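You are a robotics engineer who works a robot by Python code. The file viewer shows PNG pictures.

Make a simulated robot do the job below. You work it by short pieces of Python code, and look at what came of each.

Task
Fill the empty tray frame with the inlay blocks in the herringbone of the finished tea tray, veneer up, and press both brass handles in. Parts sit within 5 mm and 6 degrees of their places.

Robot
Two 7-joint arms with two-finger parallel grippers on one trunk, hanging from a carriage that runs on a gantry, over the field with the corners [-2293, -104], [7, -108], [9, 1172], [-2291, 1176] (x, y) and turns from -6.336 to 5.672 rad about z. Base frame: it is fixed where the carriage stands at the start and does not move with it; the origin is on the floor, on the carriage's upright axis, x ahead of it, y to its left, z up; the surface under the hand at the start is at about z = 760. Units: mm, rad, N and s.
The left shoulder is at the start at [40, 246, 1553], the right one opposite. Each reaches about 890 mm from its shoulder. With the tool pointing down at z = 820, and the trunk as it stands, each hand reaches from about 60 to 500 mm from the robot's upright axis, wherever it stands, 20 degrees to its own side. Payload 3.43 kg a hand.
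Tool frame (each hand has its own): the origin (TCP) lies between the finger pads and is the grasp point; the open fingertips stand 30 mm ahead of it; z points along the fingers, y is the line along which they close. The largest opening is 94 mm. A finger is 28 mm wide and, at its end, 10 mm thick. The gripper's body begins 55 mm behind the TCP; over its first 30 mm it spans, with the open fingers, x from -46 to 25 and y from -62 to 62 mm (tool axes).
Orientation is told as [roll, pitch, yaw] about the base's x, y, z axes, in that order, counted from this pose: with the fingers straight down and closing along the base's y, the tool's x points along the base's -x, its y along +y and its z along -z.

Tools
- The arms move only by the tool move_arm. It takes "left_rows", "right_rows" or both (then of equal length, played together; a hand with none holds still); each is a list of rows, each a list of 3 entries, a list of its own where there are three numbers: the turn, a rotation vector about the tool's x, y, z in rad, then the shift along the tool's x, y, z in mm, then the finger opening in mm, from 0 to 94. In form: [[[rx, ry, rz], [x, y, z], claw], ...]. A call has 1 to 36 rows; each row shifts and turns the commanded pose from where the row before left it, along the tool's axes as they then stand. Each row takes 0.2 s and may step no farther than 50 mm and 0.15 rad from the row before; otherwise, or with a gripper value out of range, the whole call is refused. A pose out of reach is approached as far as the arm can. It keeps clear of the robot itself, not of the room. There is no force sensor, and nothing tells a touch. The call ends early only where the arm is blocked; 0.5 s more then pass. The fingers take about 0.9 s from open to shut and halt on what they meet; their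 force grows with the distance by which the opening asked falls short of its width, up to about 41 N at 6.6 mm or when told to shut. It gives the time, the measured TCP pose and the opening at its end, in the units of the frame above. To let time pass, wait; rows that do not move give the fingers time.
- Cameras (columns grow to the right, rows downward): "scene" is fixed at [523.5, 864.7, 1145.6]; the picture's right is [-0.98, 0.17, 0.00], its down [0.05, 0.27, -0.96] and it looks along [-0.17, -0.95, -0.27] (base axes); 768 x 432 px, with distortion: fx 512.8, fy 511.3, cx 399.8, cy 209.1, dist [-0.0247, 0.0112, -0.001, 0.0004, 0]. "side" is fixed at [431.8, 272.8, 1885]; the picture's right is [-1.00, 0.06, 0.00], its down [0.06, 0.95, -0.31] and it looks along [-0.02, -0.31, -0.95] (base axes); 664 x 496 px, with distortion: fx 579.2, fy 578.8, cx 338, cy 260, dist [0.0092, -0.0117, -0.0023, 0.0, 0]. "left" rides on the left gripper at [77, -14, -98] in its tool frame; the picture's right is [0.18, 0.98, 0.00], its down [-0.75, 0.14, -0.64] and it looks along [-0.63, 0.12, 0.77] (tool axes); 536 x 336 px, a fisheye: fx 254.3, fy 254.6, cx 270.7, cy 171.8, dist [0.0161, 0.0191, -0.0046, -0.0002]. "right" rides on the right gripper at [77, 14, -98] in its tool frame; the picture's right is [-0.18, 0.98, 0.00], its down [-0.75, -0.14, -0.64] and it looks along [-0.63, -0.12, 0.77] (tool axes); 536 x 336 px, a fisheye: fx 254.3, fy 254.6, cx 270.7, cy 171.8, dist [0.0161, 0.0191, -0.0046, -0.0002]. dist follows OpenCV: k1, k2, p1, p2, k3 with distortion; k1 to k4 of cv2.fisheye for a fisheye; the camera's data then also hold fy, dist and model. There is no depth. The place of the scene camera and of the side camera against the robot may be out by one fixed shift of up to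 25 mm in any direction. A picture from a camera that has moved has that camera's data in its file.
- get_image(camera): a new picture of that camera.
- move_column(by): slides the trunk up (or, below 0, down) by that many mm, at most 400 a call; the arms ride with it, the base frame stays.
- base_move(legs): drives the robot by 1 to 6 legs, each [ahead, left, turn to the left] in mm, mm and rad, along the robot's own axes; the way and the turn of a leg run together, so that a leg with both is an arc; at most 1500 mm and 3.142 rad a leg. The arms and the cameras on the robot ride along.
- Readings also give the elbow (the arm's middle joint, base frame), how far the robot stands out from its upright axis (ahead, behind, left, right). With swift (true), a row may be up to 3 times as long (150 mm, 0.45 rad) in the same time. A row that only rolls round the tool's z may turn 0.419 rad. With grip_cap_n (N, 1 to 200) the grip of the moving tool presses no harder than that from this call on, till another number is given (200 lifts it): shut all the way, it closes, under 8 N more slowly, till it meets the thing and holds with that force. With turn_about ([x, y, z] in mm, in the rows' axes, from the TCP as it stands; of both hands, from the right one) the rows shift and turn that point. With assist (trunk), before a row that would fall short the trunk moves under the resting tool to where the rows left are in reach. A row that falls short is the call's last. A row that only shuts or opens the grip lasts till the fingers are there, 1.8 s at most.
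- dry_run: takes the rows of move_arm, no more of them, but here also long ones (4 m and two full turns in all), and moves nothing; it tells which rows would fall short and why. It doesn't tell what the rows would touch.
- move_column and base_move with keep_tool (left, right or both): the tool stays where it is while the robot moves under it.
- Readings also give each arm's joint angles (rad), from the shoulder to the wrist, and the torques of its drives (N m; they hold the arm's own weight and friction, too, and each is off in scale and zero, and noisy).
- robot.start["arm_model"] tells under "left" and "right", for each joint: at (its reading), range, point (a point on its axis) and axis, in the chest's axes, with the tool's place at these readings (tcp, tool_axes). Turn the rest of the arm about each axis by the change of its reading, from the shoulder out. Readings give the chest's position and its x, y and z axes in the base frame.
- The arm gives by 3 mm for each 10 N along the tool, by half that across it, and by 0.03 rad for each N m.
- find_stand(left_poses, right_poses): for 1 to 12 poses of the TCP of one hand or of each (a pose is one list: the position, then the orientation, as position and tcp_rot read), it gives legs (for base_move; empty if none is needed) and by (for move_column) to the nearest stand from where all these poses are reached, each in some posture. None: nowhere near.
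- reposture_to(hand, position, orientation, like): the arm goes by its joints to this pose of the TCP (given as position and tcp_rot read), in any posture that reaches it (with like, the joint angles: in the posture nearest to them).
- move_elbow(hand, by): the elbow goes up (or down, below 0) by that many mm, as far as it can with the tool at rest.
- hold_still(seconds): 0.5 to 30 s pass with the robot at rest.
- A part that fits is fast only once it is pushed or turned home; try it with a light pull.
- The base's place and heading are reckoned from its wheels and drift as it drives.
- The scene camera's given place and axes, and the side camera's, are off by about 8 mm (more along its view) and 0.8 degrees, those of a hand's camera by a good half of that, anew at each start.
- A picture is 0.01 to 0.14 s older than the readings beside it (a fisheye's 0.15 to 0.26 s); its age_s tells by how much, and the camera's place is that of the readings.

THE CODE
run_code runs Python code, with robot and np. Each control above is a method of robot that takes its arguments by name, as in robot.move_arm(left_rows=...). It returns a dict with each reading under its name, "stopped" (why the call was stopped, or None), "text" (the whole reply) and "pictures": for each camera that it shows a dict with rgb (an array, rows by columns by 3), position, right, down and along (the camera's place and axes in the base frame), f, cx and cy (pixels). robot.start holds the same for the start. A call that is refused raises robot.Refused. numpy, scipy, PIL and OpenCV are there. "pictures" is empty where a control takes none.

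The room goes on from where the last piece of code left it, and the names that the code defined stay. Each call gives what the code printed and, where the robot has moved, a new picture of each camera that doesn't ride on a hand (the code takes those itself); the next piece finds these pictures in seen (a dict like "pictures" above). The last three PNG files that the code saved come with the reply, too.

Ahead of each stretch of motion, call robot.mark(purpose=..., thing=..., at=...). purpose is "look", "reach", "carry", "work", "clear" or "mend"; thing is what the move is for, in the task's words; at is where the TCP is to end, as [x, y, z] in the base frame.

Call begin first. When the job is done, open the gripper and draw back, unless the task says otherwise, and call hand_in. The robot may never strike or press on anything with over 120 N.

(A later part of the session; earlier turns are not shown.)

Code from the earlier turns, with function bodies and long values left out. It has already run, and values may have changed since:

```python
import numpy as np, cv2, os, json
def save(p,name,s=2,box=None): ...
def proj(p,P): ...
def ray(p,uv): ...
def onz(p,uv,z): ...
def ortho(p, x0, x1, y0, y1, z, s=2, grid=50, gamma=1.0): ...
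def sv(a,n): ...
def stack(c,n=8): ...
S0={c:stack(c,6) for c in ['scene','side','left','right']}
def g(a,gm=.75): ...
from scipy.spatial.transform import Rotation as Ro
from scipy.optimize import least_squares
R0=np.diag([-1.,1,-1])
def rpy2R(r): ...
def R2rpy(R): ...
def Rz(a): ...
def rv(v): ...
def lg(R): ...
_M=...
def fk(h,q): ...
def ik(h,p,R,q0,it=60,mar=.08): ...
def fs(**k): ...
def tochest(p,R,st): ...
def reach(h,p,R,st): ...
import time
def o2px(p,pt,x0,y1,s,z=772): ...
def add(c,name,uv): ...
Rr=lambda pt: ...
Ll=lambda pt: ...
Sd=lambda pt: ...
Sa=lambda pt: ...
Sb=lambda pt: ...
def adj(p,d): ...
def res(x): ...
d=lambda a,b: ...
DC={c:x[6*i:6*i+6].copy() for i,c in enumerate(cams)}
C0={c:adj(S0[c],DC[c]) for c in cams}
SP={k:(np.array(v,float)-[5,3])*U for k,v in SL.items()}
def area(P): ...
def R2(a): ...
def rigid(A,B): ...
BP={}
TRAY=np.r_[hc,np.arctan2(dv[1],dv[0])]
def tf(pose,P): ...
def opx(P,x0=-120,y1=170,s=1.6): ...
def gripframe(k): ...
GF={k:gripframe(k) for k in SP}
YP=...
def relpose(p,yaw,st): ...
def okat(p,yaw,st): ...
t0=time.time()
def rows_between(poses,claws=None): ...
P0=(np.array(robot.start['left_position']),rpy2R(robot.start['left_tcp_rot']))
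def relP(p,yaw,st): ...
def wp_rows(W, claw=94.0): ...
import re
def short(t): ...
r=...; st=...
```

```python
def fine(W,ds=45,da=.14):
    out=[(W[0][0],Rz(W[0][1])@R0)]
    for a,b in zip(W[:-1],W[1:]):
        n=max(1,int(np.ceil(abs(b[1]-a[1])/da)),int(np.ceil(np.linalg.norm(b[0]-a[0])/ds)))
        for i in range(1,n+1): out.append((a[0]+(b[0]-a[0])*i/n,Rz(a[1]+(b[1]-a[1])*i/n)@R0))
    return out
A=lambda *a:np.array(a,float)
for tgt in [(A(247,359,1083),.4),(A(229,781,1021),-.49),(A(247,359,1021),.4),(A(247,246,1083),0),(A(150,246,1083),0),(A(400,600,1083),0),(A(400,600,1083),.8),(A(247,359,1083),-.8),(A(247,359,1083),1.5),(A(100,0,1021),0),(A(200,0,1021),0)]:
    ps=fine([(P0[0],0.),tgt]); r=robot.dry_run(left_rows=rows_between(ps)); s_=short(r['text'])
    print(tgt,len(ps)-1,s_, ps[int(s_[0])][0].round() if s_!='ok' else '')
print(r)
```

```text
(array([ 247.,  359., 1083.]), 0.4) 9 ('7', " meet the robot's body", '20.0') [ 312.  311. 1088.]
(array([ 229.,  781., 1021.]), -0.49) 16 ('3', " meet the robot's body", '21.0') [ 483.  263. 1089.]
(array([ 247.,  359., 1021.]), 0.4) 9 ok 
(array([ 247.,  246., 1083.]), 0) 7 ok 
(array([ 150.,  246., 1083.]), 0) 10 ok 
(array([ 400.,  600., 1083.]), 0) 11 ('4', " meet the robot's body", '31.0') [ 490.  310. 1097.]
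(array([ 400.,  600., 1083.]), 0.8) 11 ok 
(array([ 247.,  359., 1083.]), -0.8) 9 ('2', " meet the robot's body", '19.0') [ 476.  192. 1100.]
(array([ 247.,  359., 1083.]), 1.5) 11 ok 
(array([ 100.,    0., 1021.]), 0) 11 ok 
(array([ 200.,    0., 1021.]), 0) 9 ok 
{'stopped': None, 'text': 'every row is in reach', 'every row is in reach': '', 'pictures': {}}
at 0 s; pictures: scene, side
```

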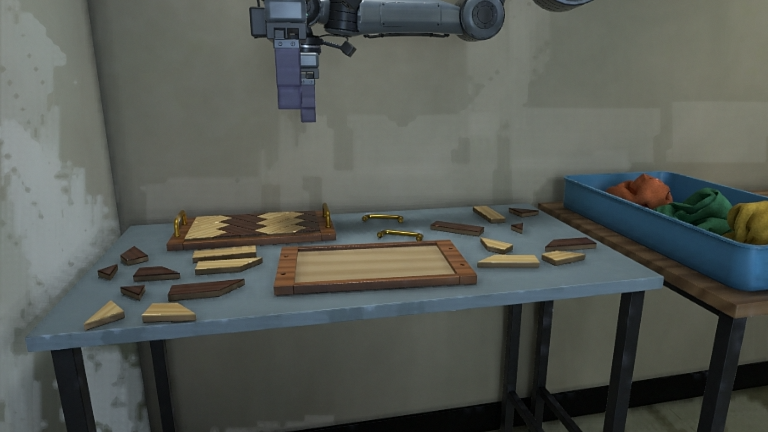

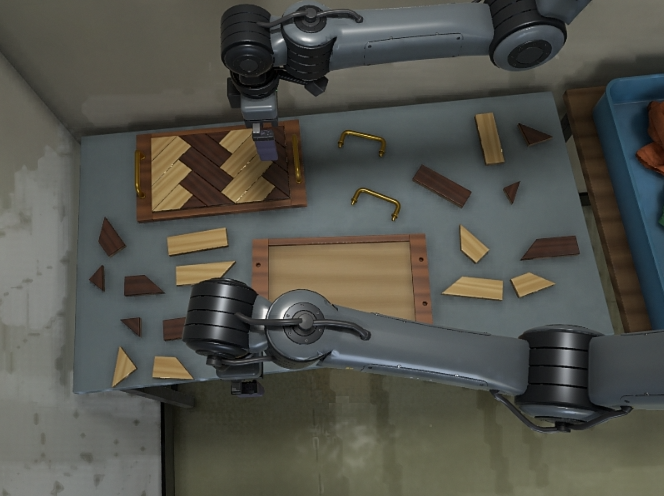

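```python
for z in (1050,1065,1080,1095):
  for yw in (-2.6,2.6):
    ps=fine([(P0[0],0.),(A(490,200,z),0.),(A(490,200,z),yw)]); r=robot.dry_run(left_rows=rows_between(ps)); s_=short(r['text'])
    q,e=ik('left',A(490,200,z-1553),R0,_M['left']['at'])
    print(z,yw,s_,R2rpy(ps[int(s_[0])][1]).round(2) if s_!='ok' else '',q.round(2))
for st in [(6,40,-1.2,1350),(6,80,-1.05,1345),(6,130,-1.3,1345)]:
    print(st)
    for k in YP:
        W=[(P0[0],0.),(A(490,200,1050),0.3),relP([430,-60,845],np.radians(-45),st),relP(np.r_[tf(BP[k],GF[k][0]),808],np.radians(YP[k][0]),st),relP(np.r_[tf(TRAY,GF[k][0]),845],np.radians(YP[k][1]),st)]
        rows=wp_rows(W); r=robot.dry_run(left_rows=rows); s_=short(r['text'])
        if s_!='ok': print('  ',k,len(rows),s_)
```

```text
1050 -2.6 ok  [ 0.18 -0.02 -0.1   1.52  0.01 -1.7   0.1 ]
1050 2.6 ok  [ 0.18 -0.02 -0.1   1.52  0.01 -1.7   0.1 ]
1065 -2.6 ok  [ 0.18 -0.02 -0.1   1.56  0.01 -1.74  0.1 ]
1065 2.6 ok  [ 0.18 -0.02 -0.1   1.56  0.01 -1.74  0.1 ]
1080 -2.6 ('5', " meet the robot's body", '1.0') [ 0.    0.   -0.41] [ 0.18 -0.02 -0.1   1.6   0.01 -1.78  0.1 ]
1080 2.6 ok  [ 0.18 -0.02 -0.1   1.6   0.01 -1.78  0.1 ]
1095 -2.6 ('4', " meet the robot's body", '1.0') [ 0.    0.   -0.27] [ 0.19 -0.02 -0.1   1.63  0.01 -1.82  0.1 ]
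1095 2.6 ok  [ 0.19 -0.02 -0.1   1.63  0.01 -1.82  0.1 ]
(6, 40, -1.2, 1350)
   L5 6 ('6', " meet the robot's body", '63.0')
   D9 4 ('4', " meet the robot's body", '30.0')
   D8 4 ('4', " meet the robot's body", '85.0')
   L3 4 ('4', " meet the robot's body", '12.0')
   L1 5 ('5', " meet the robot's body", '27.0')
   D4 8 ('5', " meet the robot's body", '54.0')
   D2 8 ('5', 'the arm is stretched', '46.0')
   D1 7 ('5', 'the arm is stretched', '46.0')
(6, 80, -1.05, 1345)
   L5 6 ('6', " meet the robot's body", '18.0')
   L3 4 ('3', " meet the robot's body", '75.0')
   D4 8 ('5', " meet the robot's body", '132.0')
   D2 8 ('5', 'the arm is stretched', '84.0')
   D1 7 ('5', 'the arm is stretched', '77.0')
(6, 130, -1.3, 1345)
   L5 6 ('6', " meet the robot's body", '49.0')
   L3 4 ('3', " meet the robot's body", '41.0')
   D4 8 ('5', " meet the robot's body", '99.0')
   D2 8 ('5', 'the arm is stretched', '64.0')
   D1 7 ('5', 'the arm is stretched', '61.0')
at 0 s; pictures: scene, side
```

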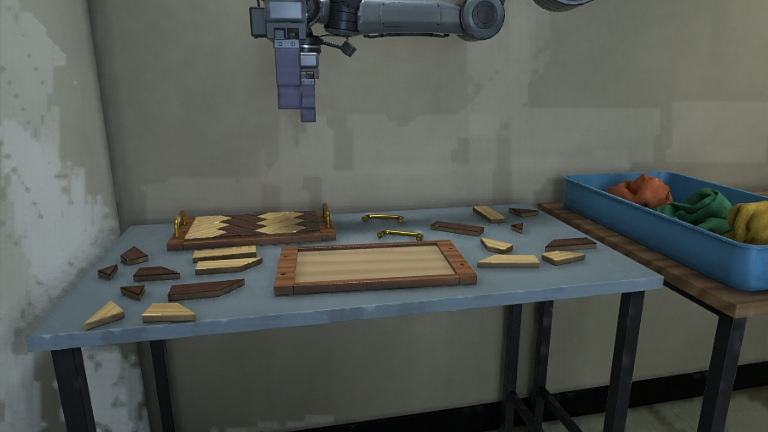

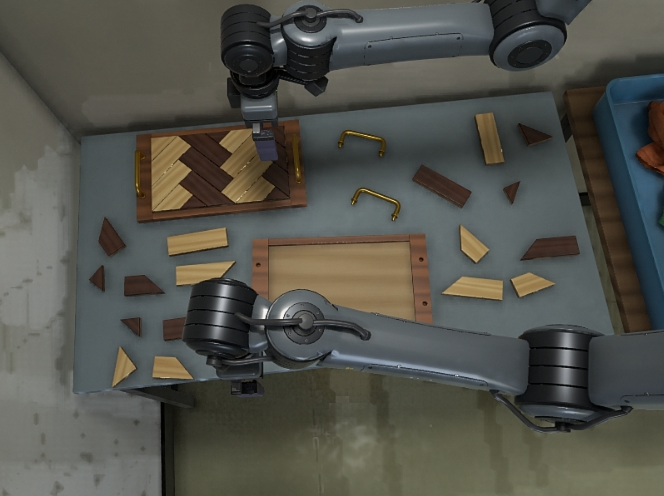

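```python
PR0=(np.array(robot.start['right_position']),rpy2R(robot.start['right_tcp_rot']))
qa=_M['right']['at']
for qb in ([-.75,.1,0,2.3,0,1.2,0],[-.8,.1,0,2.3,0,1.0,0],[-.9,.1,0,2.35,0,1.3,0]):
    qb=np.array(qb); p,R,pts,_=fk('right',qb); print(p.round(),R2rpy(R).round(2),pts[[3,4,5]].round())
    n=26; ps=[]
    pa,Ra,_,_=fk('right',qa)
    for i in range(n+1):
        s_=i/n; s_=.35*(.5-.5*np.cos(np.pi*s_))+.65*s_
        p,R,pts,_=fk('right',qa+(qb-qa)*s_); ps.append((p,R))
    rows=rows_between(ps); print(max(np.linalg.norm(r[0]) for r in rows),max(np.linalg.norm(r[1]) for r in rows),min(p[0][2] for p in ps),max(p[0][0] for p in ps))
    print(robot.dry_run(right_rows=rows)['text'])
# bin rim from the two fixed cameras
def tri(obs_):
    A_=np.zeros((3,3));b=np.zeros(3)
    for p,uv in obs_:
        d=ray(p,uv)[0]; M=np.eye(3)-np.outer(d,d); A_+=M; b+=M@p['position']
    return np.linalg.solve(A_,b)
print('bin corner',tri([(C0['scene'],(1243/2.2,390/2.2)),(C0['side'],(1522/2.5,208/2.5))]))
print('cloth',tri([(C0['scene'],(1415/2.2,385/2.2)),(C0['side'],(1660/2.5,300/2.5))]))
print('wall',onz(C0['scene'],[(560,411),(700,391),(440,428)],0))
```

```text
[ 265. -241. -133.] [-3.06 -0.39 -3.1 ] [[-167. -280. -268.]
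 [ 115. -263. -306.]
 [ 193. -258. -308.]]
0.1269072885150388 32.74421838507074 -509.5658280798893 558.5848344568203
every row is in reach
[ 290. -240. -163.] [-3.05 -0.64 -3.12] [[-180. -280. -257.]
 [  99. -263. -309.]
 [ 177. -258. -315.]]
0.11539970493106146 29.95023391667691 -513.463607270375 543.3875919248884
every row is in reach
[ 221. -240. -134.] [-3.07 -0.39 -3.09] [[-205. -280. -234.]
 [  72. -262. -300.]
 [ 149. -257. -309.]]
0.126916758322822 34.53001335513151 -514.7610226189072 543.6584365932517
every row is in reach
bin corner [-167.79317909 -405.84979413  851.33330276]
cloth [-279.38458677 -287.55776047  872.81079415]
wall [[-294.99900538 -525.76356852    0.        ]
 [-856.32089392 -542.60693679    0.        ]
 [ 133.91505882 -511.33822442    0.        ]]
at 0 s; pictures: scene, side
```

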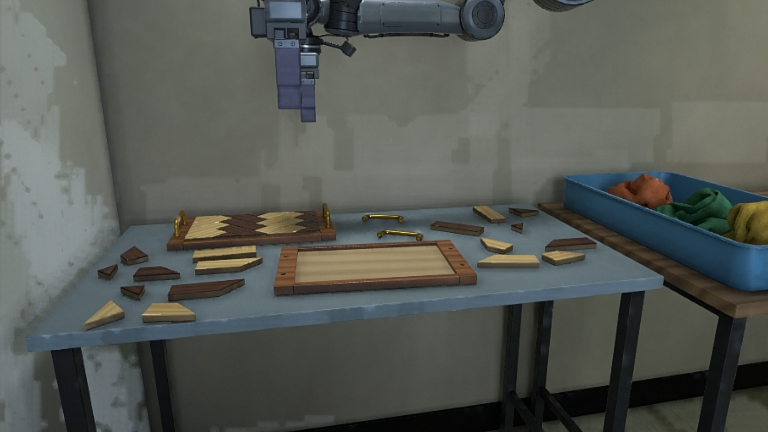

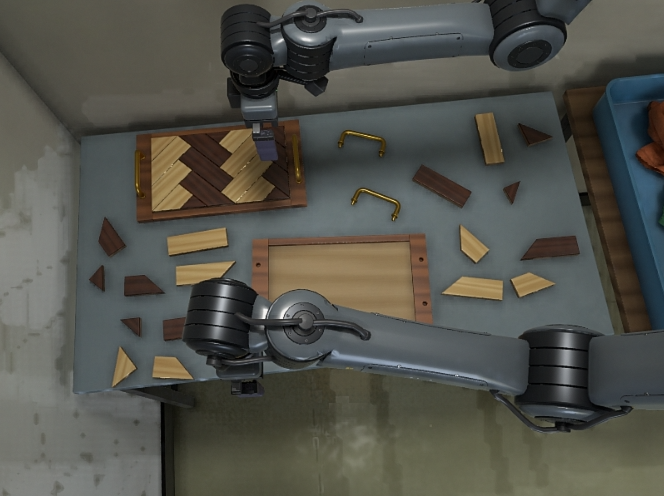

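```python
for qb in ([-.6,.4,-.3,2.42,0,1.1,0],[-.6,.4,.3,2.42,0,1.1,0],[-.65,.45,-.15,2.42,0,1.1,0],[-.65,.45,.15,2.42,0,1.1,0],[-.6,.45,0,2.42,0,1.1,0]):
    qb=np.array(qb); p,R,pts,_=fk('right',qb); print(qb,p.round(),R2rpy(R).round(2),pts[[3,4,5]].round().tolist())
    n=26; ps=[];mn=0
    for i in range(n+1):
        s_=i/n; s_=.35*(.5-.5*np.cos(np.pi*s_))+.65*s_
        p,R,pts,_=fk('right',qa+(qb-qa)*s_); ps.append((p,R)); mn=min(mn,pts[:,1].min(),p[1])
    rows=rows_between(ps); print(round(max(np.linalg.norm(r[0]) for r in rows),3),round(mn),robot.dry_run(right_rows=rows)['text'])
```

```text
[-0.6   0.4  -0.3   2.42  0.    1.1   0.  ] [ 247. -151.  -74.] [-2.99 -0.31 -2.71] [[-114.0, -370.0, -277.0], [138.0, -238.0, -265.0], [206.0, -201.0, -253.0]]
0.135 -370 every row is in reach
[-0.6   0.4   0.3   2.42  0.    1.1   0.  ] [ 276. -273.  -32.] [-2.64 -0.13  3.03] [[-110.0, -387.0, -271.0], [170.0, -369.0, -219.0], [244.0, -360.0, -197.0]]
0.141 -387 every row is in reach
[-0.65  0.45 -0.15  2.42  0.    1.1   0.  ] [ 255. -178.  -82.] [-2.87 -0.35 -2.83] [[-121.0, -389.0, -263.0], [141.0, -278.0, -262.0], [211.0, -245.0, -254.0]]
0.134 -389 every row is in reach
[-0.65  0.45  0.15  2.42  0.    1.1   0.  ] [ 273. -238.  -59.] [-2.68 -0.25 -3.1 ] [[-119.0, -398.0, -260.0], [160.0, -343.0, -237.0], [234.0, -324.0, -224.0]]
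0.137 -398 every row is in reach
[-0.6   0.45  0.    2.42  0.    1.1   0.  ] [ 269. -208.  -60.] [-2.76 -0.25 -2.97] [[-106.0, -394.0, -269.0], [165.0, -310.0, -246.0], [237.0, -285.0, -231.0]]
0.137 -394 every row is in reach
at 0 s; pictures: scene, side
```

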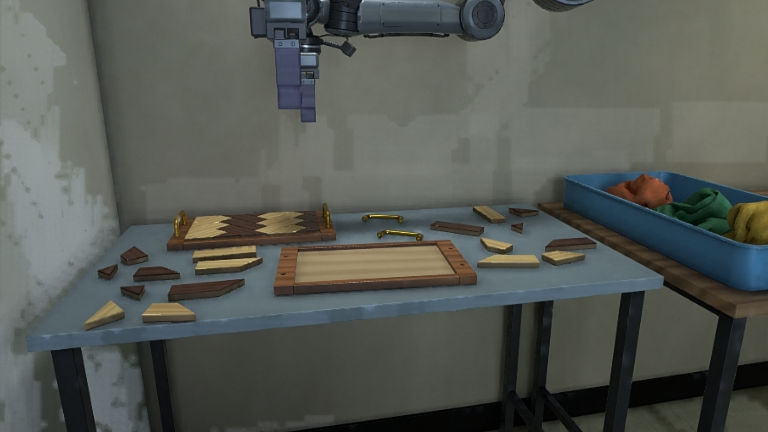

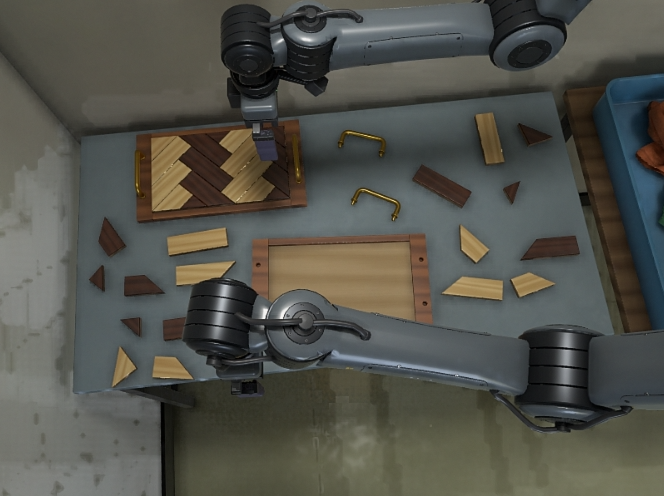

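```python
def ease(s,k=.5): return k*(.5-.5*np.cos(np.pi*s))+(1-k)*s
qb=np.array([-.6,.15,0,2.42,0,1.15,0]); n=26
psR=[fk('right',qa+(qb-qa)*ease(i/n,.3))[:2] for i in range(n+1)]
rowsR=rows_between(psR); print(max(np.linalg.norm(r[0]) for r in rowsR),psR[-1][0])
L1p=A(600,120,1050); yl=np.radians(-25)
psL=[(P0[0]+(L1p-P0[0])*ease(min(1,i/14)),Rz(yl*ease(np.clip((i-8)/10,0,1)))@R0) for i in range(n+1)]
rowsL=rows_between(psL)
print(robot.dry_run(left_rows=rowsL,right_rows=rowsR)['text'])
W=[(P0[0],0.),(L1p,0.),(L1p,yl)]
for s_ in np.linspace(0,1,9)[1:]:
    W.append(relP(L1p,yl,(5*s_,60*s_,-1.15*s_,1553)))
st=(5,60,-1.15,1350)
W.append(relP(np.r_[tf(BP['L8'],GF['L8'][0]),840],np.radians(-97),st))
W.append(relP(np.r_[tf(BP['L8'],GF['L8'][0]),806],np.radians(-97),st))
W.append(relP(np.r_[tf(BP['L8'],GF['L8'][0]),840],np.radians(-97),st))
W.append(relP(np.r_[tf(TRAY,GF['L8'][0]),845],np.radians(45),st))
rows=wp_rows(W); print(len(rows),robot.dry_run(left_rows=rows)['text'])
print([np.round(w[0]) for w in W])
```

```text
0.1339507474931473 [ 264.28708257 -233.52420116  -52.04140977]
every row is in reach
17 every row is in reach
[array([ 542.,  144., 1105.]), array([ 600.,  120., 1050.]), array([ 600.,  120., 1050.]), array([ 577.,  197., 1050.]), array([ 544.,  270., 1050.]), array([ 503.,  339., 1050.]), array([ 452.,  400., 1050.]), array([ 395.,  455., 1050.]), array([ 331.,  502., 1050.]), array([ 262.,  539., 1050.]), array([ 188.,  568., 1050.]), array([ 287.,  761., 1043.]), array([ 287.,  761., 1009.]), array([ 287.,  761., 1043.]), array([ 363.,  416., 1048.])]
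at 0 s; pictures: scene, side
```

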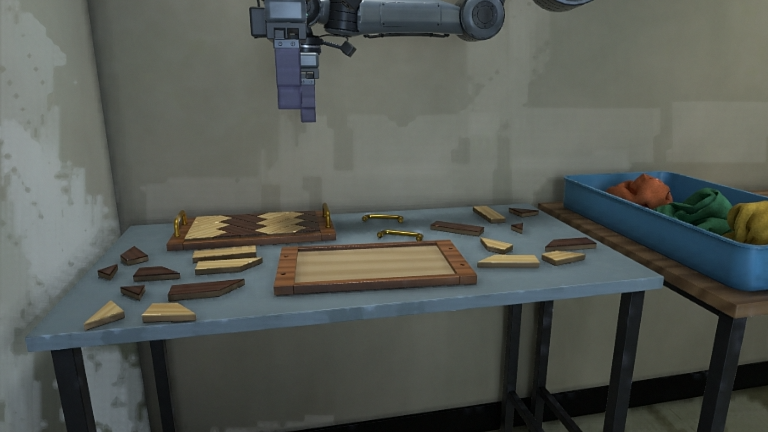

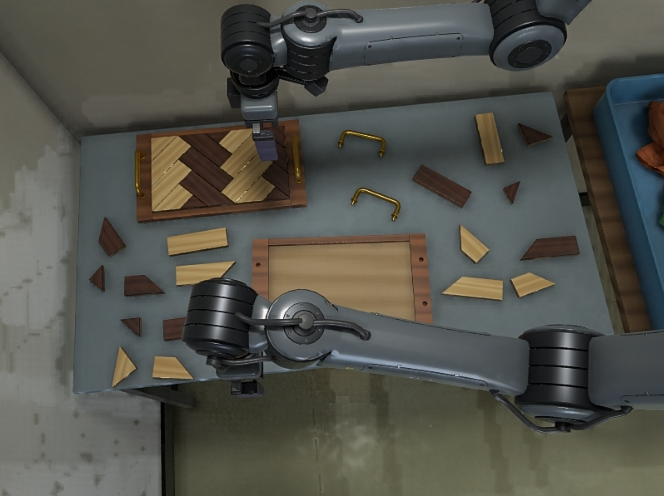

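```python
yl=np.radians(-60)
psL=[(P0[0]+(L1p-P0[0])*ease(min(1,i/14)),Rz(yl*ease(np.clip((i-8)/18,0,1)))@R0) for i in range(n+1)]
rowsL=rows_between(psL)
W=[(P0[0],0.),(L1p,0.),(L1p,yl)]+[relP(L1p,yl,(5*s_,60*s_,-1.15*s_,1553)) for s_ in np.linspace(0,1,9)[1:]]
t1=robot.dry_run(left_rows=rowsL,right_rows=rowsR)['text']; t2=robot.dry_run(left_rows=wp_rows(W))['text']; print(t1,t2)
LOG=[]; VIEWS=[]
def show(r):
    print({k:r[k] for k in ('stopped','t','left_position','left_tcp_rot','left_gripper_width','left_joint angles','left_elbow','robot x, y, heading','chest position')})
def snap(tag,n=8,cam='left'):
    L=[robot.get_image(camera=cam) for i in range(n)]
    p=dict(L[-1]['pictures'][cam]); a=np.array([l['pictures'][cam]['rgb'] for l in L],float)
    p['rgbf']=a.mean(0).astype(np.float32); p['rgb']=np.round(p['rgbf']).astype(np.uint8); p['tag']=tag; p['cam']=cam
    p['rd']={k:v for k,v in LAST.items() if k not in('pictures','text')}; p['keys']=list(L[-1].keys()); p['t']=L[-1].get('t')
    VIEWS.append(p); return p
if 'every' in t1 and 'every' in t2:
    robot.mark(purpose='reach',thing='large light triangle inlay block',at=[824,108,806])
    LAST=robot.move_arm(left_rows=rowsL,right_rows=rowsR); show(LAST); print(LAST['text'])
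    v=snap('a1'); print(v['keys'],v['t'],v['position']); save(v,'a.png',2.5)
```

```text
every row is in reach every row is in reach
{'stopped': None, 't': 5.7, 'left_position': [600.3, 121.5, 1049.8], 'left_tcp_rot': [-0.001, 0.001, -1.044], 'left_gripper_width': 94.0, 'left_joint angles': [0.628, -0.075, -0.168, 0.864, -0.463, -1.487, -0.403], 'left_elbow': [262.9, 215.1, 1297.5], 'robot x, y, heading': [1.5, -2.1, 0.005], 'chest position': [-0.0, 0.9, 1553.4]}
t: 5.7
left_position: [600.3, 121.5, 1049.8]
left_tcp_rot: [-0.001, 0.001, -1.044]
left_gripper_width: 94.0
left_joint angles: [0.628, -0.075, -0.168, 0.864, -0.463, -1.487, -0.403]
left_joint torques: [19.0, -2.68, 0.46, 9.24, -0.03, -0.07, 0.14]
left_elbow: [262.9, 215.1, 1297.5]
right_position: [263.0, -230.3, 1499.9]
right_tcp_rot: [-3.019, -0.179, -3.082]
right_gripper_width: 93.9
right_joint angles: [-0.604, 0.127, 0.007, 2.417, -0.037, 1.152, -0.021]
right_joint torques: [-0.37, 1.37, 0.66, 7.95, 0.14, 0.56, -0.35]
right_elbow: [-123.8, -286.7, 1259.2]
left joints allow a turn about the tool's z of: [4.538, -5.236]
right joints allow a turn about the tool's z of: [2.967, -3.142]
trunk travel left (down, up): [-706.0, 75.0]
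robot x, y, heading: [1.5, -2.1, 0.005]
stands out: [662.0, 191.0, 308.0, 345.0]
chest position: [-0.0, 0.9, 1553.4]
chest axes: [[1.0, 0.0, -0.0001], [0.0, 1.0, 0.0001], [0.0001, -0.0001, 1.0]]
['stopped', 'text', 'taken', 'pictures'] None [ 550.1  179.2 1148.2]
at 6 s; pictures: scene, side, a.png
```

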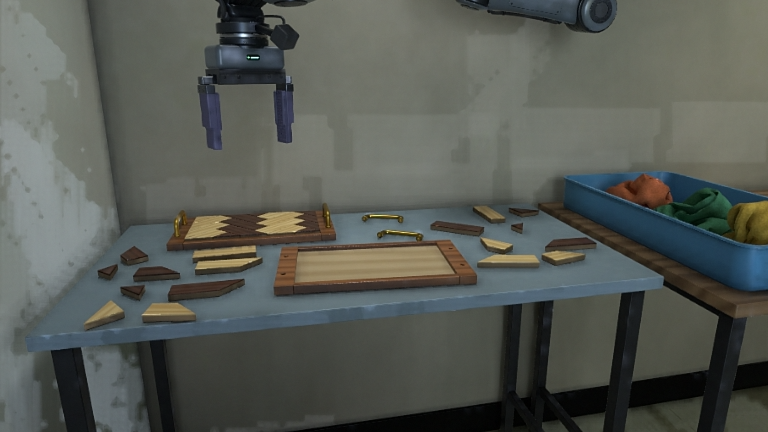

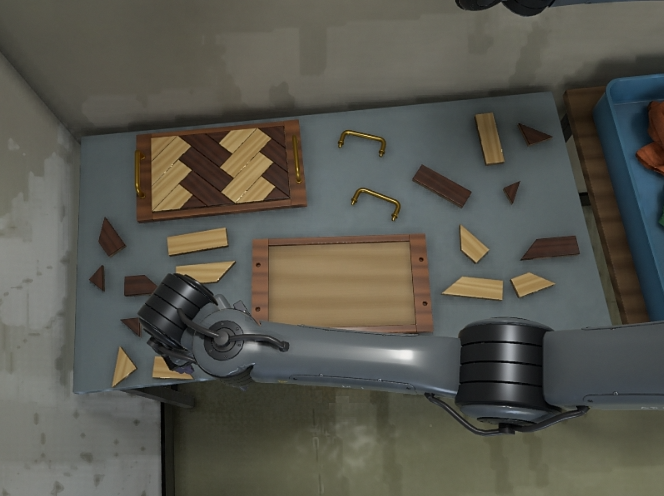

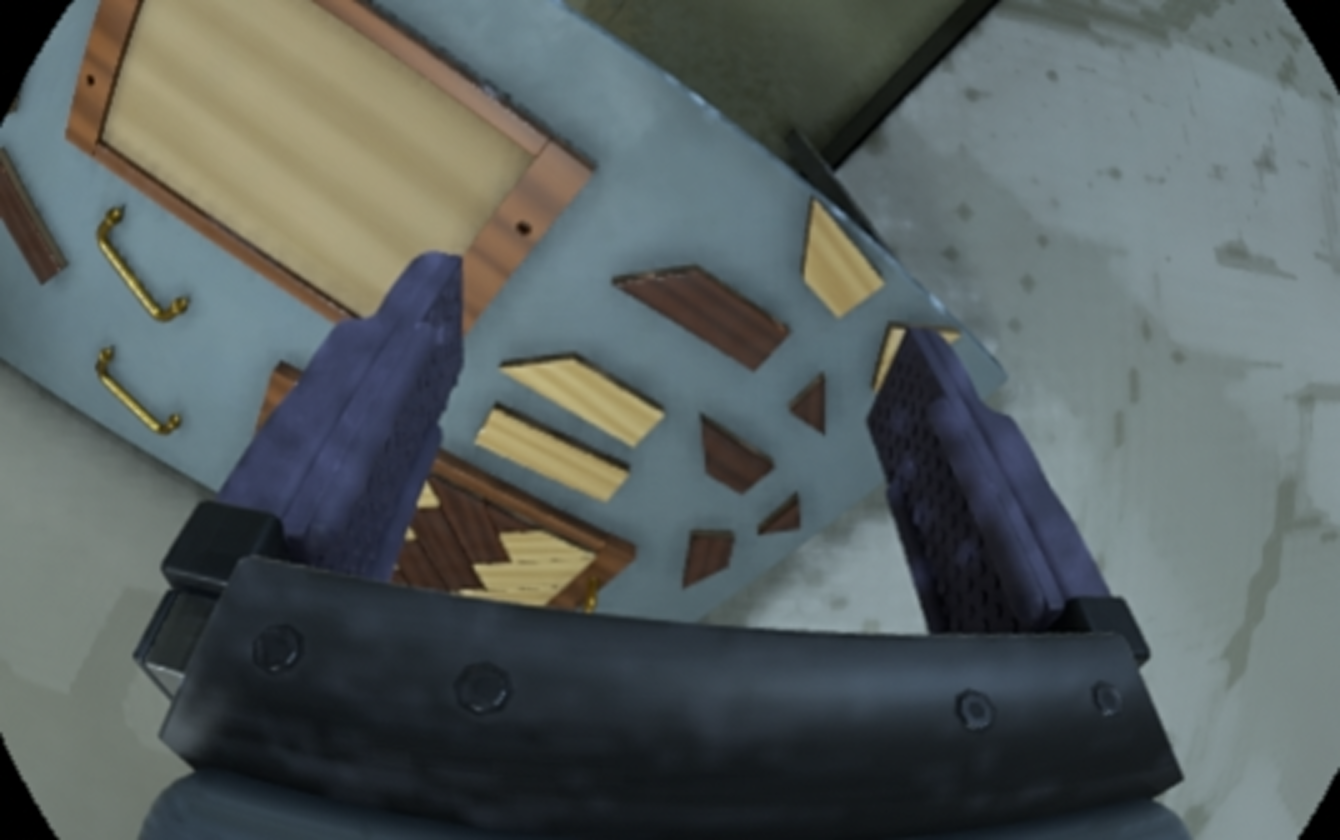

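```python
S1={c:snap('a1'+c,4,c) for c in ('side','scene')}
LAST=robot.base_move(legs=[[25,47,-1.15]],keep_tool='left'); print(LAST['text'])
v=snap('a2'); print(v['position']); save(v,'a.png',2.5)
```

```text
t: 15.6
left_position: [604.6, 102.5, 1048.8]
left_tcp_rot: [-0.001, -0.001, -1.074]
left_gripper_width: 94.0
left_joint angles: [0.066, -0.113, 1.421, 1.822, -0.501, -1.74, -0.82]
left_joint torques: [2.69, 9.87, -0.1, 9.11, -0.06, -0.07, 0.14]
left_elbow: [257.4, 51.3, 1215.5]
right_position: [-106.8, -307.8, 1499.5]
right_tcp_rot: [-3.018, -0.178, 2.022]
right_gripper_width: 93.9
right_joint angles: [-0.602, 0.127, 0.009, 2.416, -0.037, 1.154, -0.019]
right_joint torques: [-0.26, 0.98, 0.91, 8.56, 0.3, 0.51, -0.37]
right_elbow: [-308.8, 30.1, 1259.5]
trunk travel left (down, up): [-707.0, 74.0]
robot x, y, heading: [5.0, 26.0, -1.181]
stands out: [347.0, 190.0, 645.0, 345.0]
chest position: [8.0, 24.1, 1554.6]
chest axes: [[0.3801, -0.9249, 0.0], [0.9249, 0.3801, 0.0001], [0.0, 0.0, 1.0]]
cut short: leg 1
[ 555.   161.5 1146. ]
at 16 s; pictures: scene, side, a.png
```

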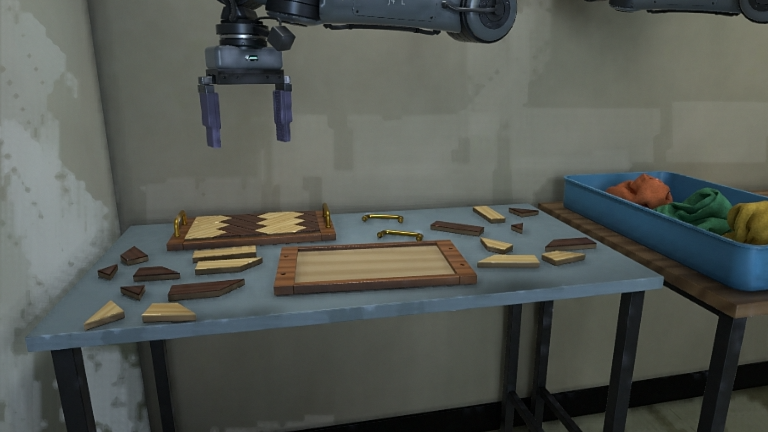

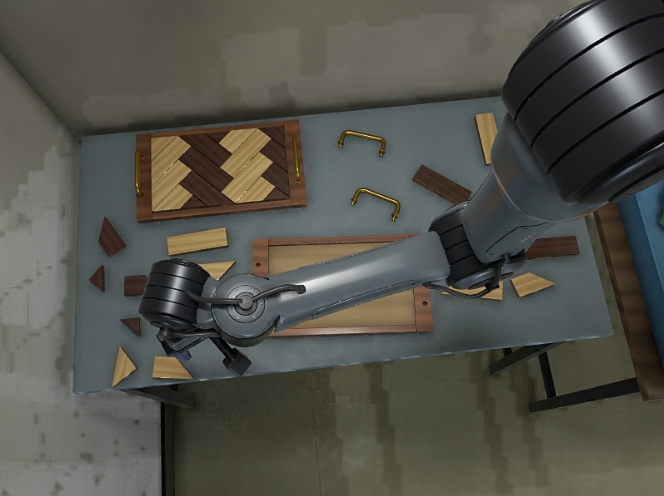

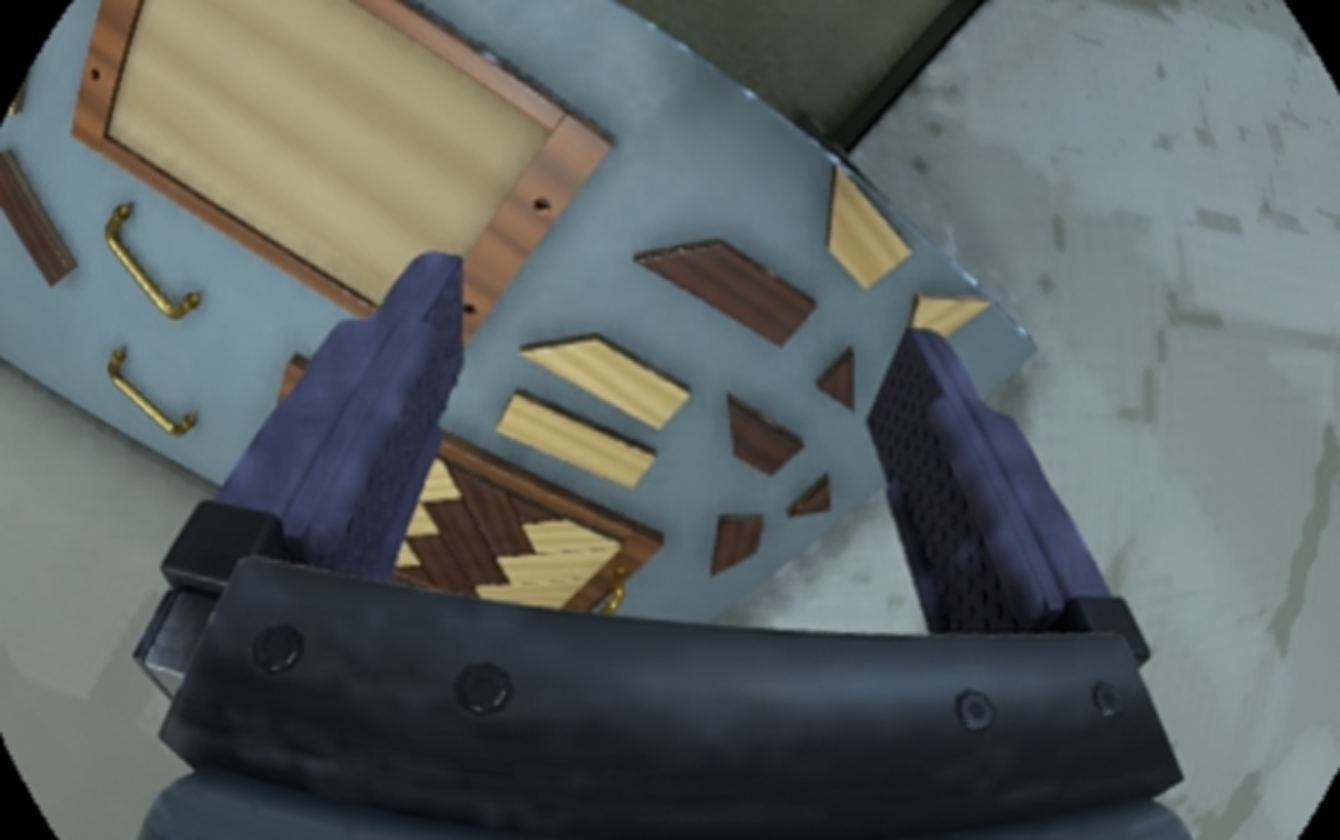

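```python
def camR(p):
    R=np.array([p['right'],p['down'],p['along']]).T; Uu,_,Vt=np.linalg.svd(R); return Uu@Vt
S0['left']['rd']={k:v for k,v in robot.start.items() if k not in('pictures','text','arm_model')}; S0['left']['tag']='a0'; S0['left']['cam']='left'
for c in S0: S0[c]['rgbf']=S0[c]['rgb'].astype(np.float32); S0[c]['cam']=c
LV=[S0['left']]+[v for v in VIEWS if v['cam']=='left']
Rs=[]
for v in LV:
    Rt=rpy2R(v['rd']['left_tcp_rot']); print((Rt.T@(v['position']-v['rd']['left_position'])).round(2),(Rt.T@camR(v)).round(4).T.tolist()); Rs.append(Rt.T@camR(v))
Rn=Ro.from_matrix(Rs).mean().as_matrix(); tn=A(77,-14,-98)
def mkcam(p,pos,R):
    q={k:p[k] for k in ('f','fy','cx','cy','dist','model','rgb','rgbf') if k in p}; q['position']=np.asarray(pos,float); q['right'],q['down'],q['along']=R.T; return q
ct=mkcam(v,tn,Rn)
def zoom(p,box,s,gm=.7):
    a=p['rgbf'][box[1]:box[3],box[0]:box[2]]; a=cv2.resize(np.ascontiguousarray(a),None,fx=s,fy=s,interpolation=cv2.INTER_CUBIC)
    return np.ascontiguousarray((255*(np.clip(a,0,255)/255)**gm).astype(np.uint8))
def zp(uv,box,s): return (np.asarray(uv)-box[:2]+.5)*s-.5
outs=[]
for box,sg in (((130,85,210,200),-1),((335,115,415,230),1)):
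  for vv in (LV[0],LV[1]):
    o=zoom(vv,box,6)
    for P in [(14,47*sg,30),(14,57*sg,30),(-14,47*sg,30),(14,47*sg,0),(-14,47*sg,0)]:
        q=zp(proj(ct,P),np.array(box),6); cv2.drawMarker(o,tuple(np.round(q).astype(int)),(255,0,0),cv2.MARKER_CROSS,9,1)
    outs.append(o)
sv(np.hstack(outs),'a.png')
sv(np.hstack([zoom(VIEWS[2],(185,20,305,160),7),zoom(S0['scene'],(235,0,355,140),7)]),'b.png'); print(VIEWS[2]['tag'])
```

```text
[ 75.82 -15.02 -96.48] [[0.1835, 0.983, 0.0012], [-0.7543, 0.1415, -0.6411], [-0.6304, 0.1167, 0.7674]]
[ 75.21 -14.48 -98.31] [[0.184, 0.9829, -0.0013], [-0.7534, 0.1402, -0.6424], [-0.6313, 0.1192, 0.7663]]
[ 75.41 -15.58 -97.26] [[0.1827, 0.9832, -0.0022], [-0.7549, 0.1389, -0.641], [-0.6299, 0.1187, 0.7675]]
a1scene
at 16 s; pictures: a.png, b.png
```

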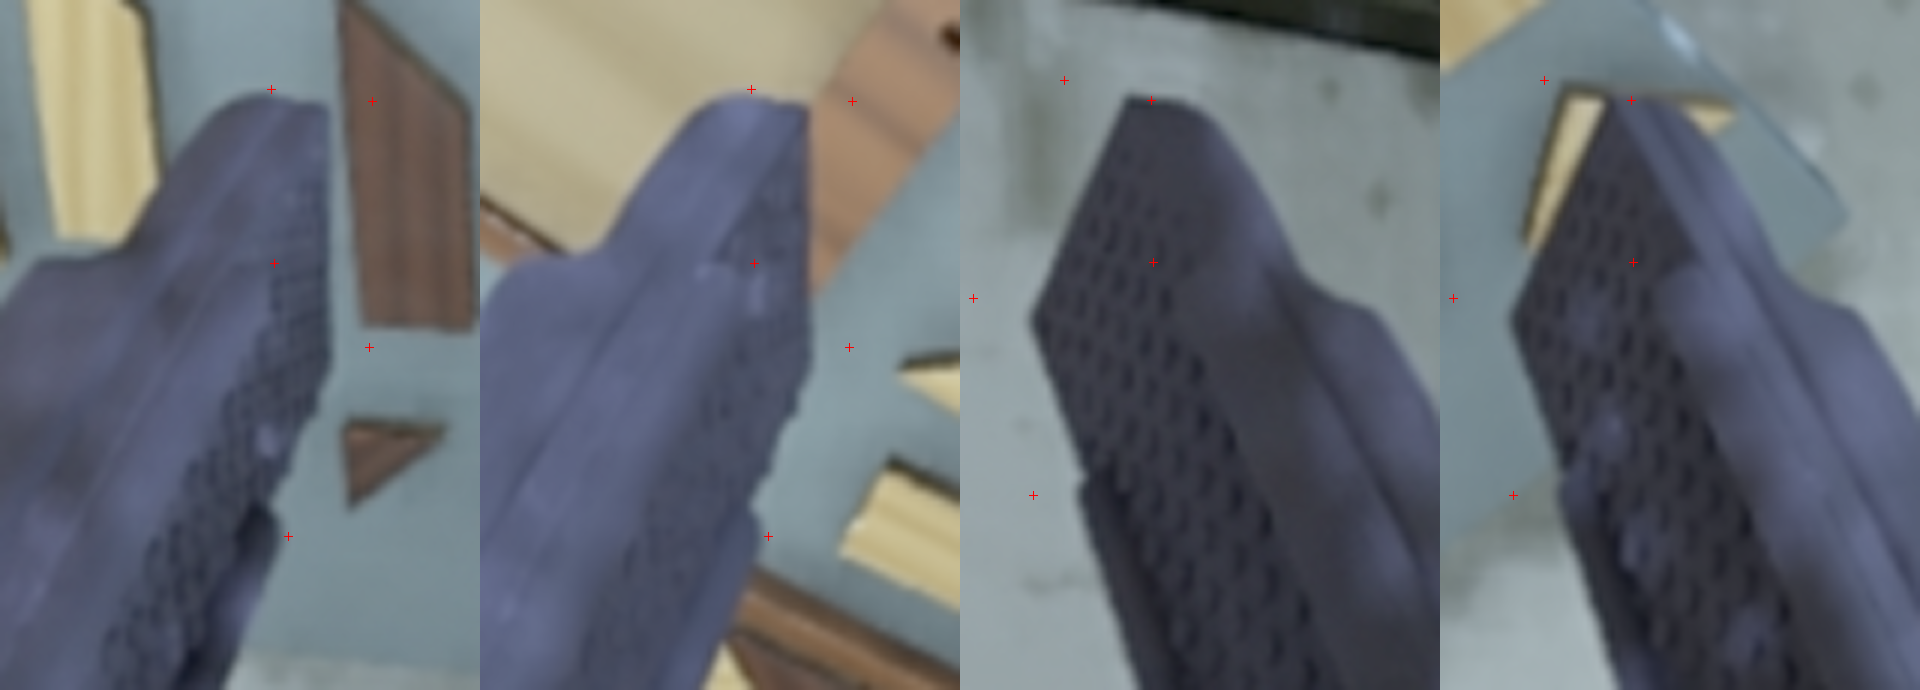

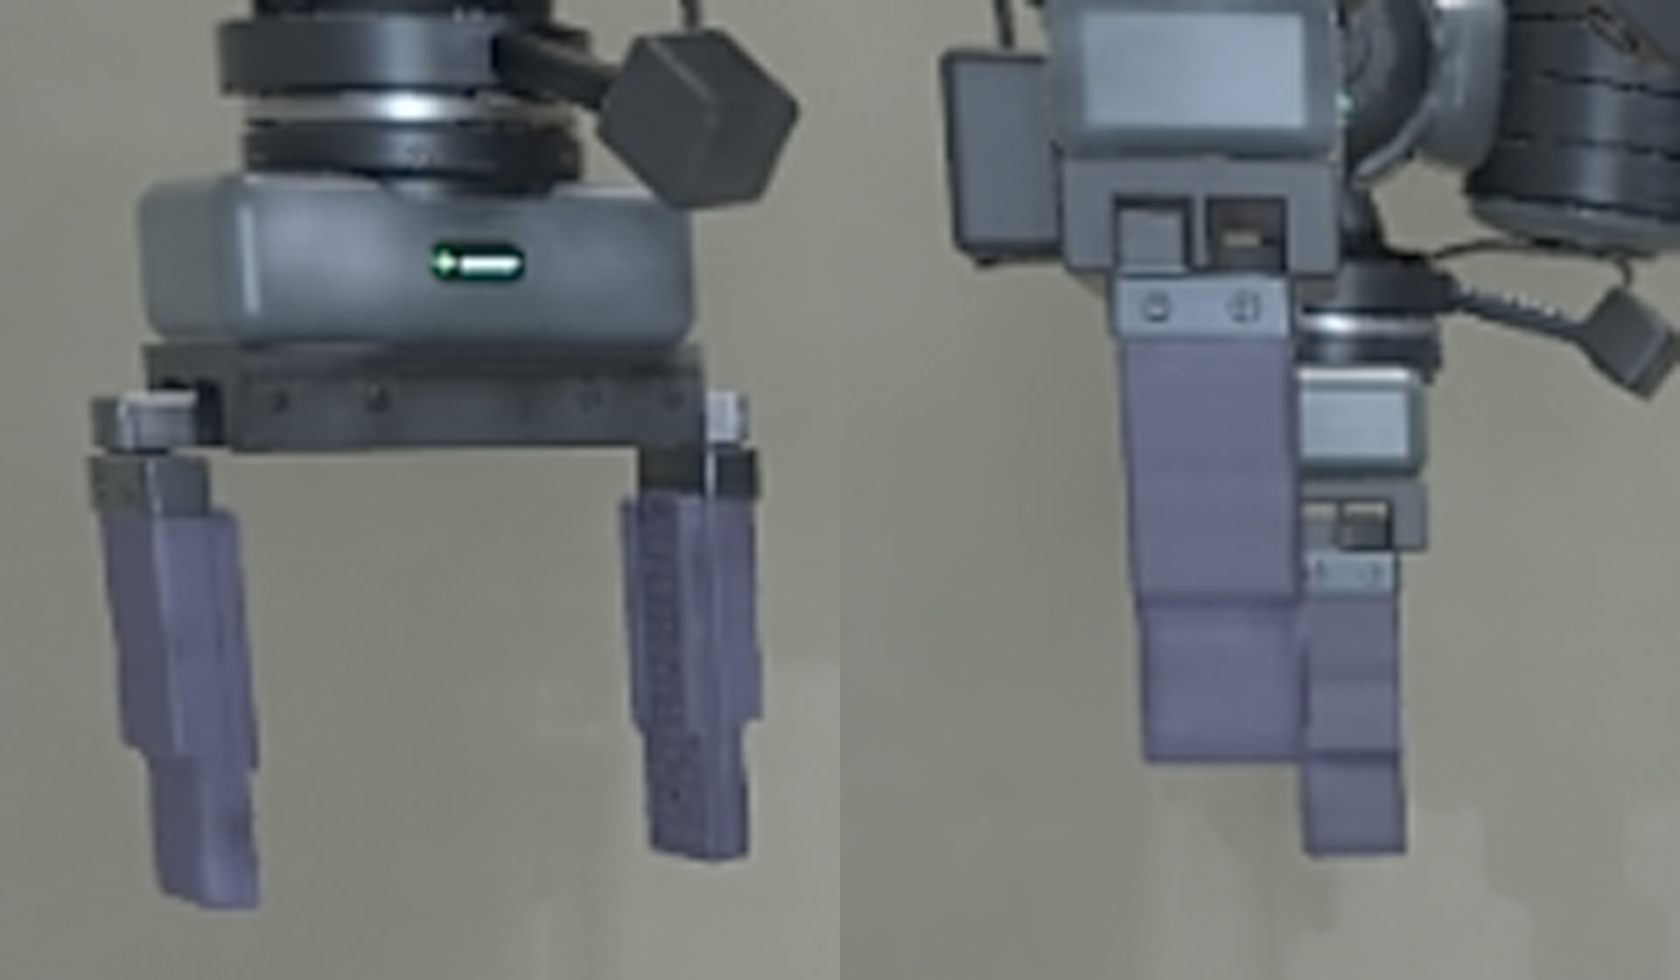

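```python
from scipy.ndimage import map_coordinates, gaussian_filter1d
tn=A(75.5,-15,-97.3)
def shrink(P,g):
    E=np.roll(P,-1,0)-P; e=E/np.linalg.norm(E,axis=1)[:,None]; n=np.stack([-e[:,1],e[:,0]],1)
    m=np.roll(n,1,0); return P+g*(n+m)/(1+(n*m).sum(1))[:,None]
def rect(a,b): return np.array([[-a,-b],[a,-b],[a,b],[-a,b]],float)
PAR=dict(ext=np.zeros(6),zt=A(770),TH=A(12),H=A(18),F=A(11.5),g=A(.3),Li=A(142.5),Wi=A(85.8),Lo=A(174),Wo=A(101),sc=A(1.),tray=TRAY.copy(),side=DC['side'].copy(),scene=DC['scene'].copy(),right=DC['right'].copy(),dr1=np.zeros(3))
for k in BP: PAR['b'+k]=np.r_[tf(BP[k],GF[k][0]),BP[k][2]]   # pose about the grip point
def bpoly(P_,k): return shrink((SP[k]-GF[k][0])*P_['sc'][0],P_['g'][0])
def z3(P,z): return np.c_[P,np.full(len(P),z)]
def objpoly(P_,o):
    zt=P_['zt'][0]
    if o=='in': return z3(tf(P_['tray'],rect(P_['Li'][0],P_['Wi'][0])[::-1]),zt+P_['H'][0])
    if o=='inb': return z3(tf(P_['tray'],rect(P_['Li'][0],P_['Wi'][0])),zt+P_['F'][0])
    if o=='out': return z3(tf(P_['tray'],rect(P_['Lo'][0],P_['Wo'][0])),zt+P_['H'][0])
    if o=='outb': return z3(tf(P_['tray'],rect(P_['Lo'][0],P_['Wo'][0])),zt)
    k=o[1:]
    if o[0]=='b': return z3(tf(P_[o],bpoly(P_,k)),zt+P_['TH'][0])
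    if o[0]=='B': return z3(tf(P_['b'+k],bpoly(P_,k)),zt)
    if o[0]=='p': return z3(tf(P_['tray'],tf(P_[o],bpoly(P_,k))),zt+P_['F'][0]+P_['TH'][0])
def tool0(v):
    Rt=rpy2R(v['rd']['left_tcp_rot']); Rt2=camR(v)@Rn.T; Rt=Rt@rv(lg(Rt.T@Rt2)/2)
    return (np.array(v['rd']['left_position'])+v['position']-Rt@tn)/2,Rt
def toolpose(P_,v):
    if 'T0' not in v: v['T0']=tool0(v)
    p,R=v['T0']; d=P_.get('v'+v['tag'],np.zeros(6)); p=p+d[:3]; R=rv(d[3:])@R
    if v.get('stand'): dr=P_[v['stand']]; c=A(400,-30,0); p=Rz(dr[2])@(p-c)+c+[dr[0],dr[1],0]; R=Rz(dr[2])@R
    return p,R
def camtool(P_): return tn+P_['ext'][:3],rv(P_['ext'][3:])@Rn
def getcam(P_,v):
    if v['cam']!='left': return adj(v,P_[v['cam']])
    p,R=toolpose(P_,v); t,Rc=camtool(P_); return mkcam(v,p+R@t,R@Rc)
def handmask(v):
    if 'mask' in v: return v['mask']
    a=v['rgbf']; h,w=a.shape[:2]; m=np.zeros((h,w),np.uint8)
    if v['cam'] in('left','right'):
        b=cv2.GaussianBlur(a,(0,0),.8); R_,G_,B_=b[...,0],b[...,1],b[...,2]
        pm=((B_>G_*1.13+2)&(R_>G_*.87)&(B_>R_*1.05)).astype(np.uint8)
        pm=cv2.morphologyEx(pm,cv2.MORPH_OPEN,np.ones((3,3),np.uint8)); n,lab,st_,_=cv2.connectedComponentsWithStats(pm)
        for i in range(1,n):
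            if st_[i,4]>250: m[lab==i]=1
        m=cv2.morphologyEx(m,cv2.MORPH_CLOSE,np.ones((7,7),np.uint8))
        body=np.array([(50,264),(64,225),(80,199),(112,203),(115,224),(200,239),(300,250),(425,252),(428,237),(453,237),(462,262),(480,320),(536,336),(0,336)])
        if v['cam']=='right': body=body*[-1,1]+[541,0]
        cv2.fillPoly(m,[body.astype(np.int32)],1)
        Y,X=np.mgrid[:h,:w]; m[np.hypot(X-v['cx'],Y-v['cy'])>285]=1
        m=cv2.dilate(m,np.ones((3,3),np.uint8))
    for pl in v.get('occ',[]): cv2.fillPoly(m,[np.array(pl,np.int32)],1)
    m[:2]=1;m[-2:]=1;m[:,:2]=1;m[:,-2:]=1
    v['mask']=cv2.distanceTransform(1-m,cv2.DIST_L2,3); return v['mask']
def samp(a,uv): return np.stack([map_coordinates(a[...,c],[uv[...,1],uv[...,0]],order=1,mode='nearest') for c in range(3)],-1)
def measure(P_,v,objs,rad=3.,step=4.,thr=7.,flt=None):
    c=getcam(P_,v); D=handmask(v); h,w=D.shape; out=[]; offs=np.arange(-rad-2,rad+2.01,.25)
    for o in objs:
        Q=objpoly(P_,o)
        for i in range(len(Q)):
            a,b=Q[i],Q[(i+1)%len(Q)]; L=np.linalg.norm(b-a); e=(b-a)/L; no=np.array([e[1],-e[0],0])
            facing=no@(c['position']-a)
            if o[0]=='B' or o=='outb':
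                if facing<=0: continue
            if o=='inb' and facing>=0: continue
            lp=np.linalg.norm(proj(c,a)-proj(c,b)); n=int(np.clip(lp/step,2,60)); mg=min(.25,max(4/L,3/max(lp,1)))
            t=np.linspace(mg,1-mg,n); X=a+t[:,None]*(b-a); uv=proj(c,X); tg=proj(c,X+e*.5)-uv; tg/=np.linalg.norm(tg,axis=1)[:,None]
            nn=np.stack([tg[:,1],-tg[:,0]],1); dn=((proj(c,X+no*.5)-uv)*nn).sum(1); nn*=np.sign(dn)[:,None]; pxmm=np.abs(dn)*2
            ok=(uv[:,0]>3)&(uv[:,0]<w-4)&(uv[:,1]>3)&(uv[:,1]<h-4)&((X-c['position'])@c['along']>5)
            ok[ok]=D[np.round(uv[ok,1]).astype(int),np.round(uv[ok,0]).astype(int)]>rad*.5+2
            if flt is not None: ok&=flt(o,i,X,c,facing)
            for j in np.where(ok)[0]:
                G=uv[j]+offs[:,None,None]*nn[j]+np.array([-1.2,0,1.2])[None,:,None]*tg[j]
                pr=samp(v['rgbf'],G).mean(1); gr=gaussian_filter1d(pr,2.,axis=0,order=1,mode='nearest')*4
                if o[0] in'bph' and o[1]=='L':   # light top: falls off outward in red-minus-blue and brightness
                    s_=-(gr@A(.75,.45,-.35))
                elif o[0] in'bph': s_=gr@A(0.1,.75,.55)
                else: s_=np.linalg.norm(gr,axis=1)
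                sw=s_*np.exp(-.5*(offs/(rad*1.2))**2); sw[np.abs(offs)>rad]=-1; m=int(np.argmax(sw))
                while 0<m<len(offs)-1 and max(s_[m-1],s_[m+1])>s_[m]: m+=1 if s_[m+1]>s_[m-1] else -1
                if s_[m]<thr or abs(offs[m])>rad+.5: continue
                dd=.5*(s_[m-1]-s_[m+1])/(s_[m-1]-2*s_[m]+s_[m+1]-1e-9)
                out.append((o,i,t[j],uv[j]+nn[j]*(offs[m]+dd*.25),nn[j],facing>0,pxmm[j],s_[m]))
    M={}
    for o in set(x[0] for x in out):
        l=[x for x in out if x[0]==o]; M[o]=dict(i=np.array([x[1] for x in l]),t=np.array([x[2] for x in l]),uv=np.array([x[3] for x in l]),n=np.array([x[4] for x in l]),fac=np.array([x[5] for x in l]),k=np.array([x[6] for x in l]),s=np.array([x[7] for x in l]))
    return M
def eres(P_,v,M,cache=None,split=False):
    c=getcam(P_,v); Xs=[]
    for o,m in M.items():
        if cache is not None and o in cache: Q=cache[o]
        else:
            Q=objpoly(P_,o)
            if cache is not None: cache[o]=Q
        Xs.append(Q[m['i']]*(1-m['t'])[:,None]+Q[(m['i']+1)%len(Q)]*m['t'][:,None])
    if not Xs: return {} if split else np.zeros(0)
    r=((np.concatenate([m['uv'] for m in M.values()])-proj(c,np.concatenate(Xs)))*np.concatenate([m['n'] for m in M.values()])).sum(1)
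    if split: return dict(zip(M,np.split(r,np.cumsum([len(x) for x in Xs])[:-1])))
    return r
def solve(P_,VM,free,prior,sig=.5,extra=None,cov=False,nfev=12):
    keys=list(free); sz=np.cumsum([0]+[len(P_[k]) for k in keys])
    def un(x):
        Q=dict(P_)
        for k,a,b in zip(keys,sz[:-1],sz[1:]): Q[k]=x[a:b]
        return Q
    def f(x):
        Q=un(x); ch={}; r=np.concatenate([eres(Q,v,M,ch)/sig*v.get('w',1) for v,M in VM]); r=np.sign(r)*np.sqrt(np.log1p(r*r))
        l=[r]+[(Q[k]-m)/s_ for k,(m,s_) in prior.items() if k in free]
        if extra: l.append(extra(Q))
        return np.concatenate(l)
    x0=np.concatenate([P_[k] for k in keys]); s=least_squares(f,x0,x_scale='jac',max_nfev=nfev,diff_step=None); Q=un(s.x)
    if cov:
        sd=np.sqrt(np.diag(np.linalg.pinv(s.jac.T@s.jac))); return Q,{k:sd[a:b] for k,a,b in zip(keys,sz[:-1],sz[1:])}
    return Q
def draw(P_,v,objs,M=None,s=3,box=None,gm=.75):
    h,w=v['rgbf'].shape[:2]; box=np.array(box if box is not None else (0,0,w,h)); o=zoom(v,box,s,gm); c=getcam(P_,v)
    for ob in objs:
        Q=objpoly(P_,ob); X=np.concatenate([np.linspace(Q[i],Q[(i+1)%len(Q)],20) for i in range(len(Q))])
        if ((X-c['position'])@c['along']).max()<0: continue
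        cv2.polylines(o,[np.round(np.clip(zp(proj(c,X),box,s),-5000,5000)*16).astype(np.int32)],False,(255,0,0) if ob[0]!='h' else (0,255,255),1,cv2.LINE_AA,4)
    for m in (M or {}).values():
        for q in zp(m['uv'],box,s): cv2.circle(o,tuple(np.round(q*16).astype(int)),20,(0,255,0),-1,cv2.LINE_AA,4)
    return o
PAR['ext']=np.zeros(6)
# start from the point adjustment of the first left picture
p_,R_=tool0(LV[0]); PAR['ext']=np.r_[R_.T@(C0['left']['position']-p_)-tn,lg(R_.T@camR(C0['left'])@Rn.T)]
print(PAR['ext'])
LV[2]['stand']='dr1'
OB=['in','out']+['b'+k for k in BP]
sv(draw(PAR,LV[1],OB),'a.png'); sv(draw(PAR,LV[2],OB),'b.png'); sv(draw(PAR,S1['side'],OB,box=(60,90,620,400)),'c.png')
```

```text
[ 0.08855425  1.7444032   1.39983786 -0.00843616  0.00366648  0.00285265]
at 16 s; pictures: a.png, b.png, c.png
```

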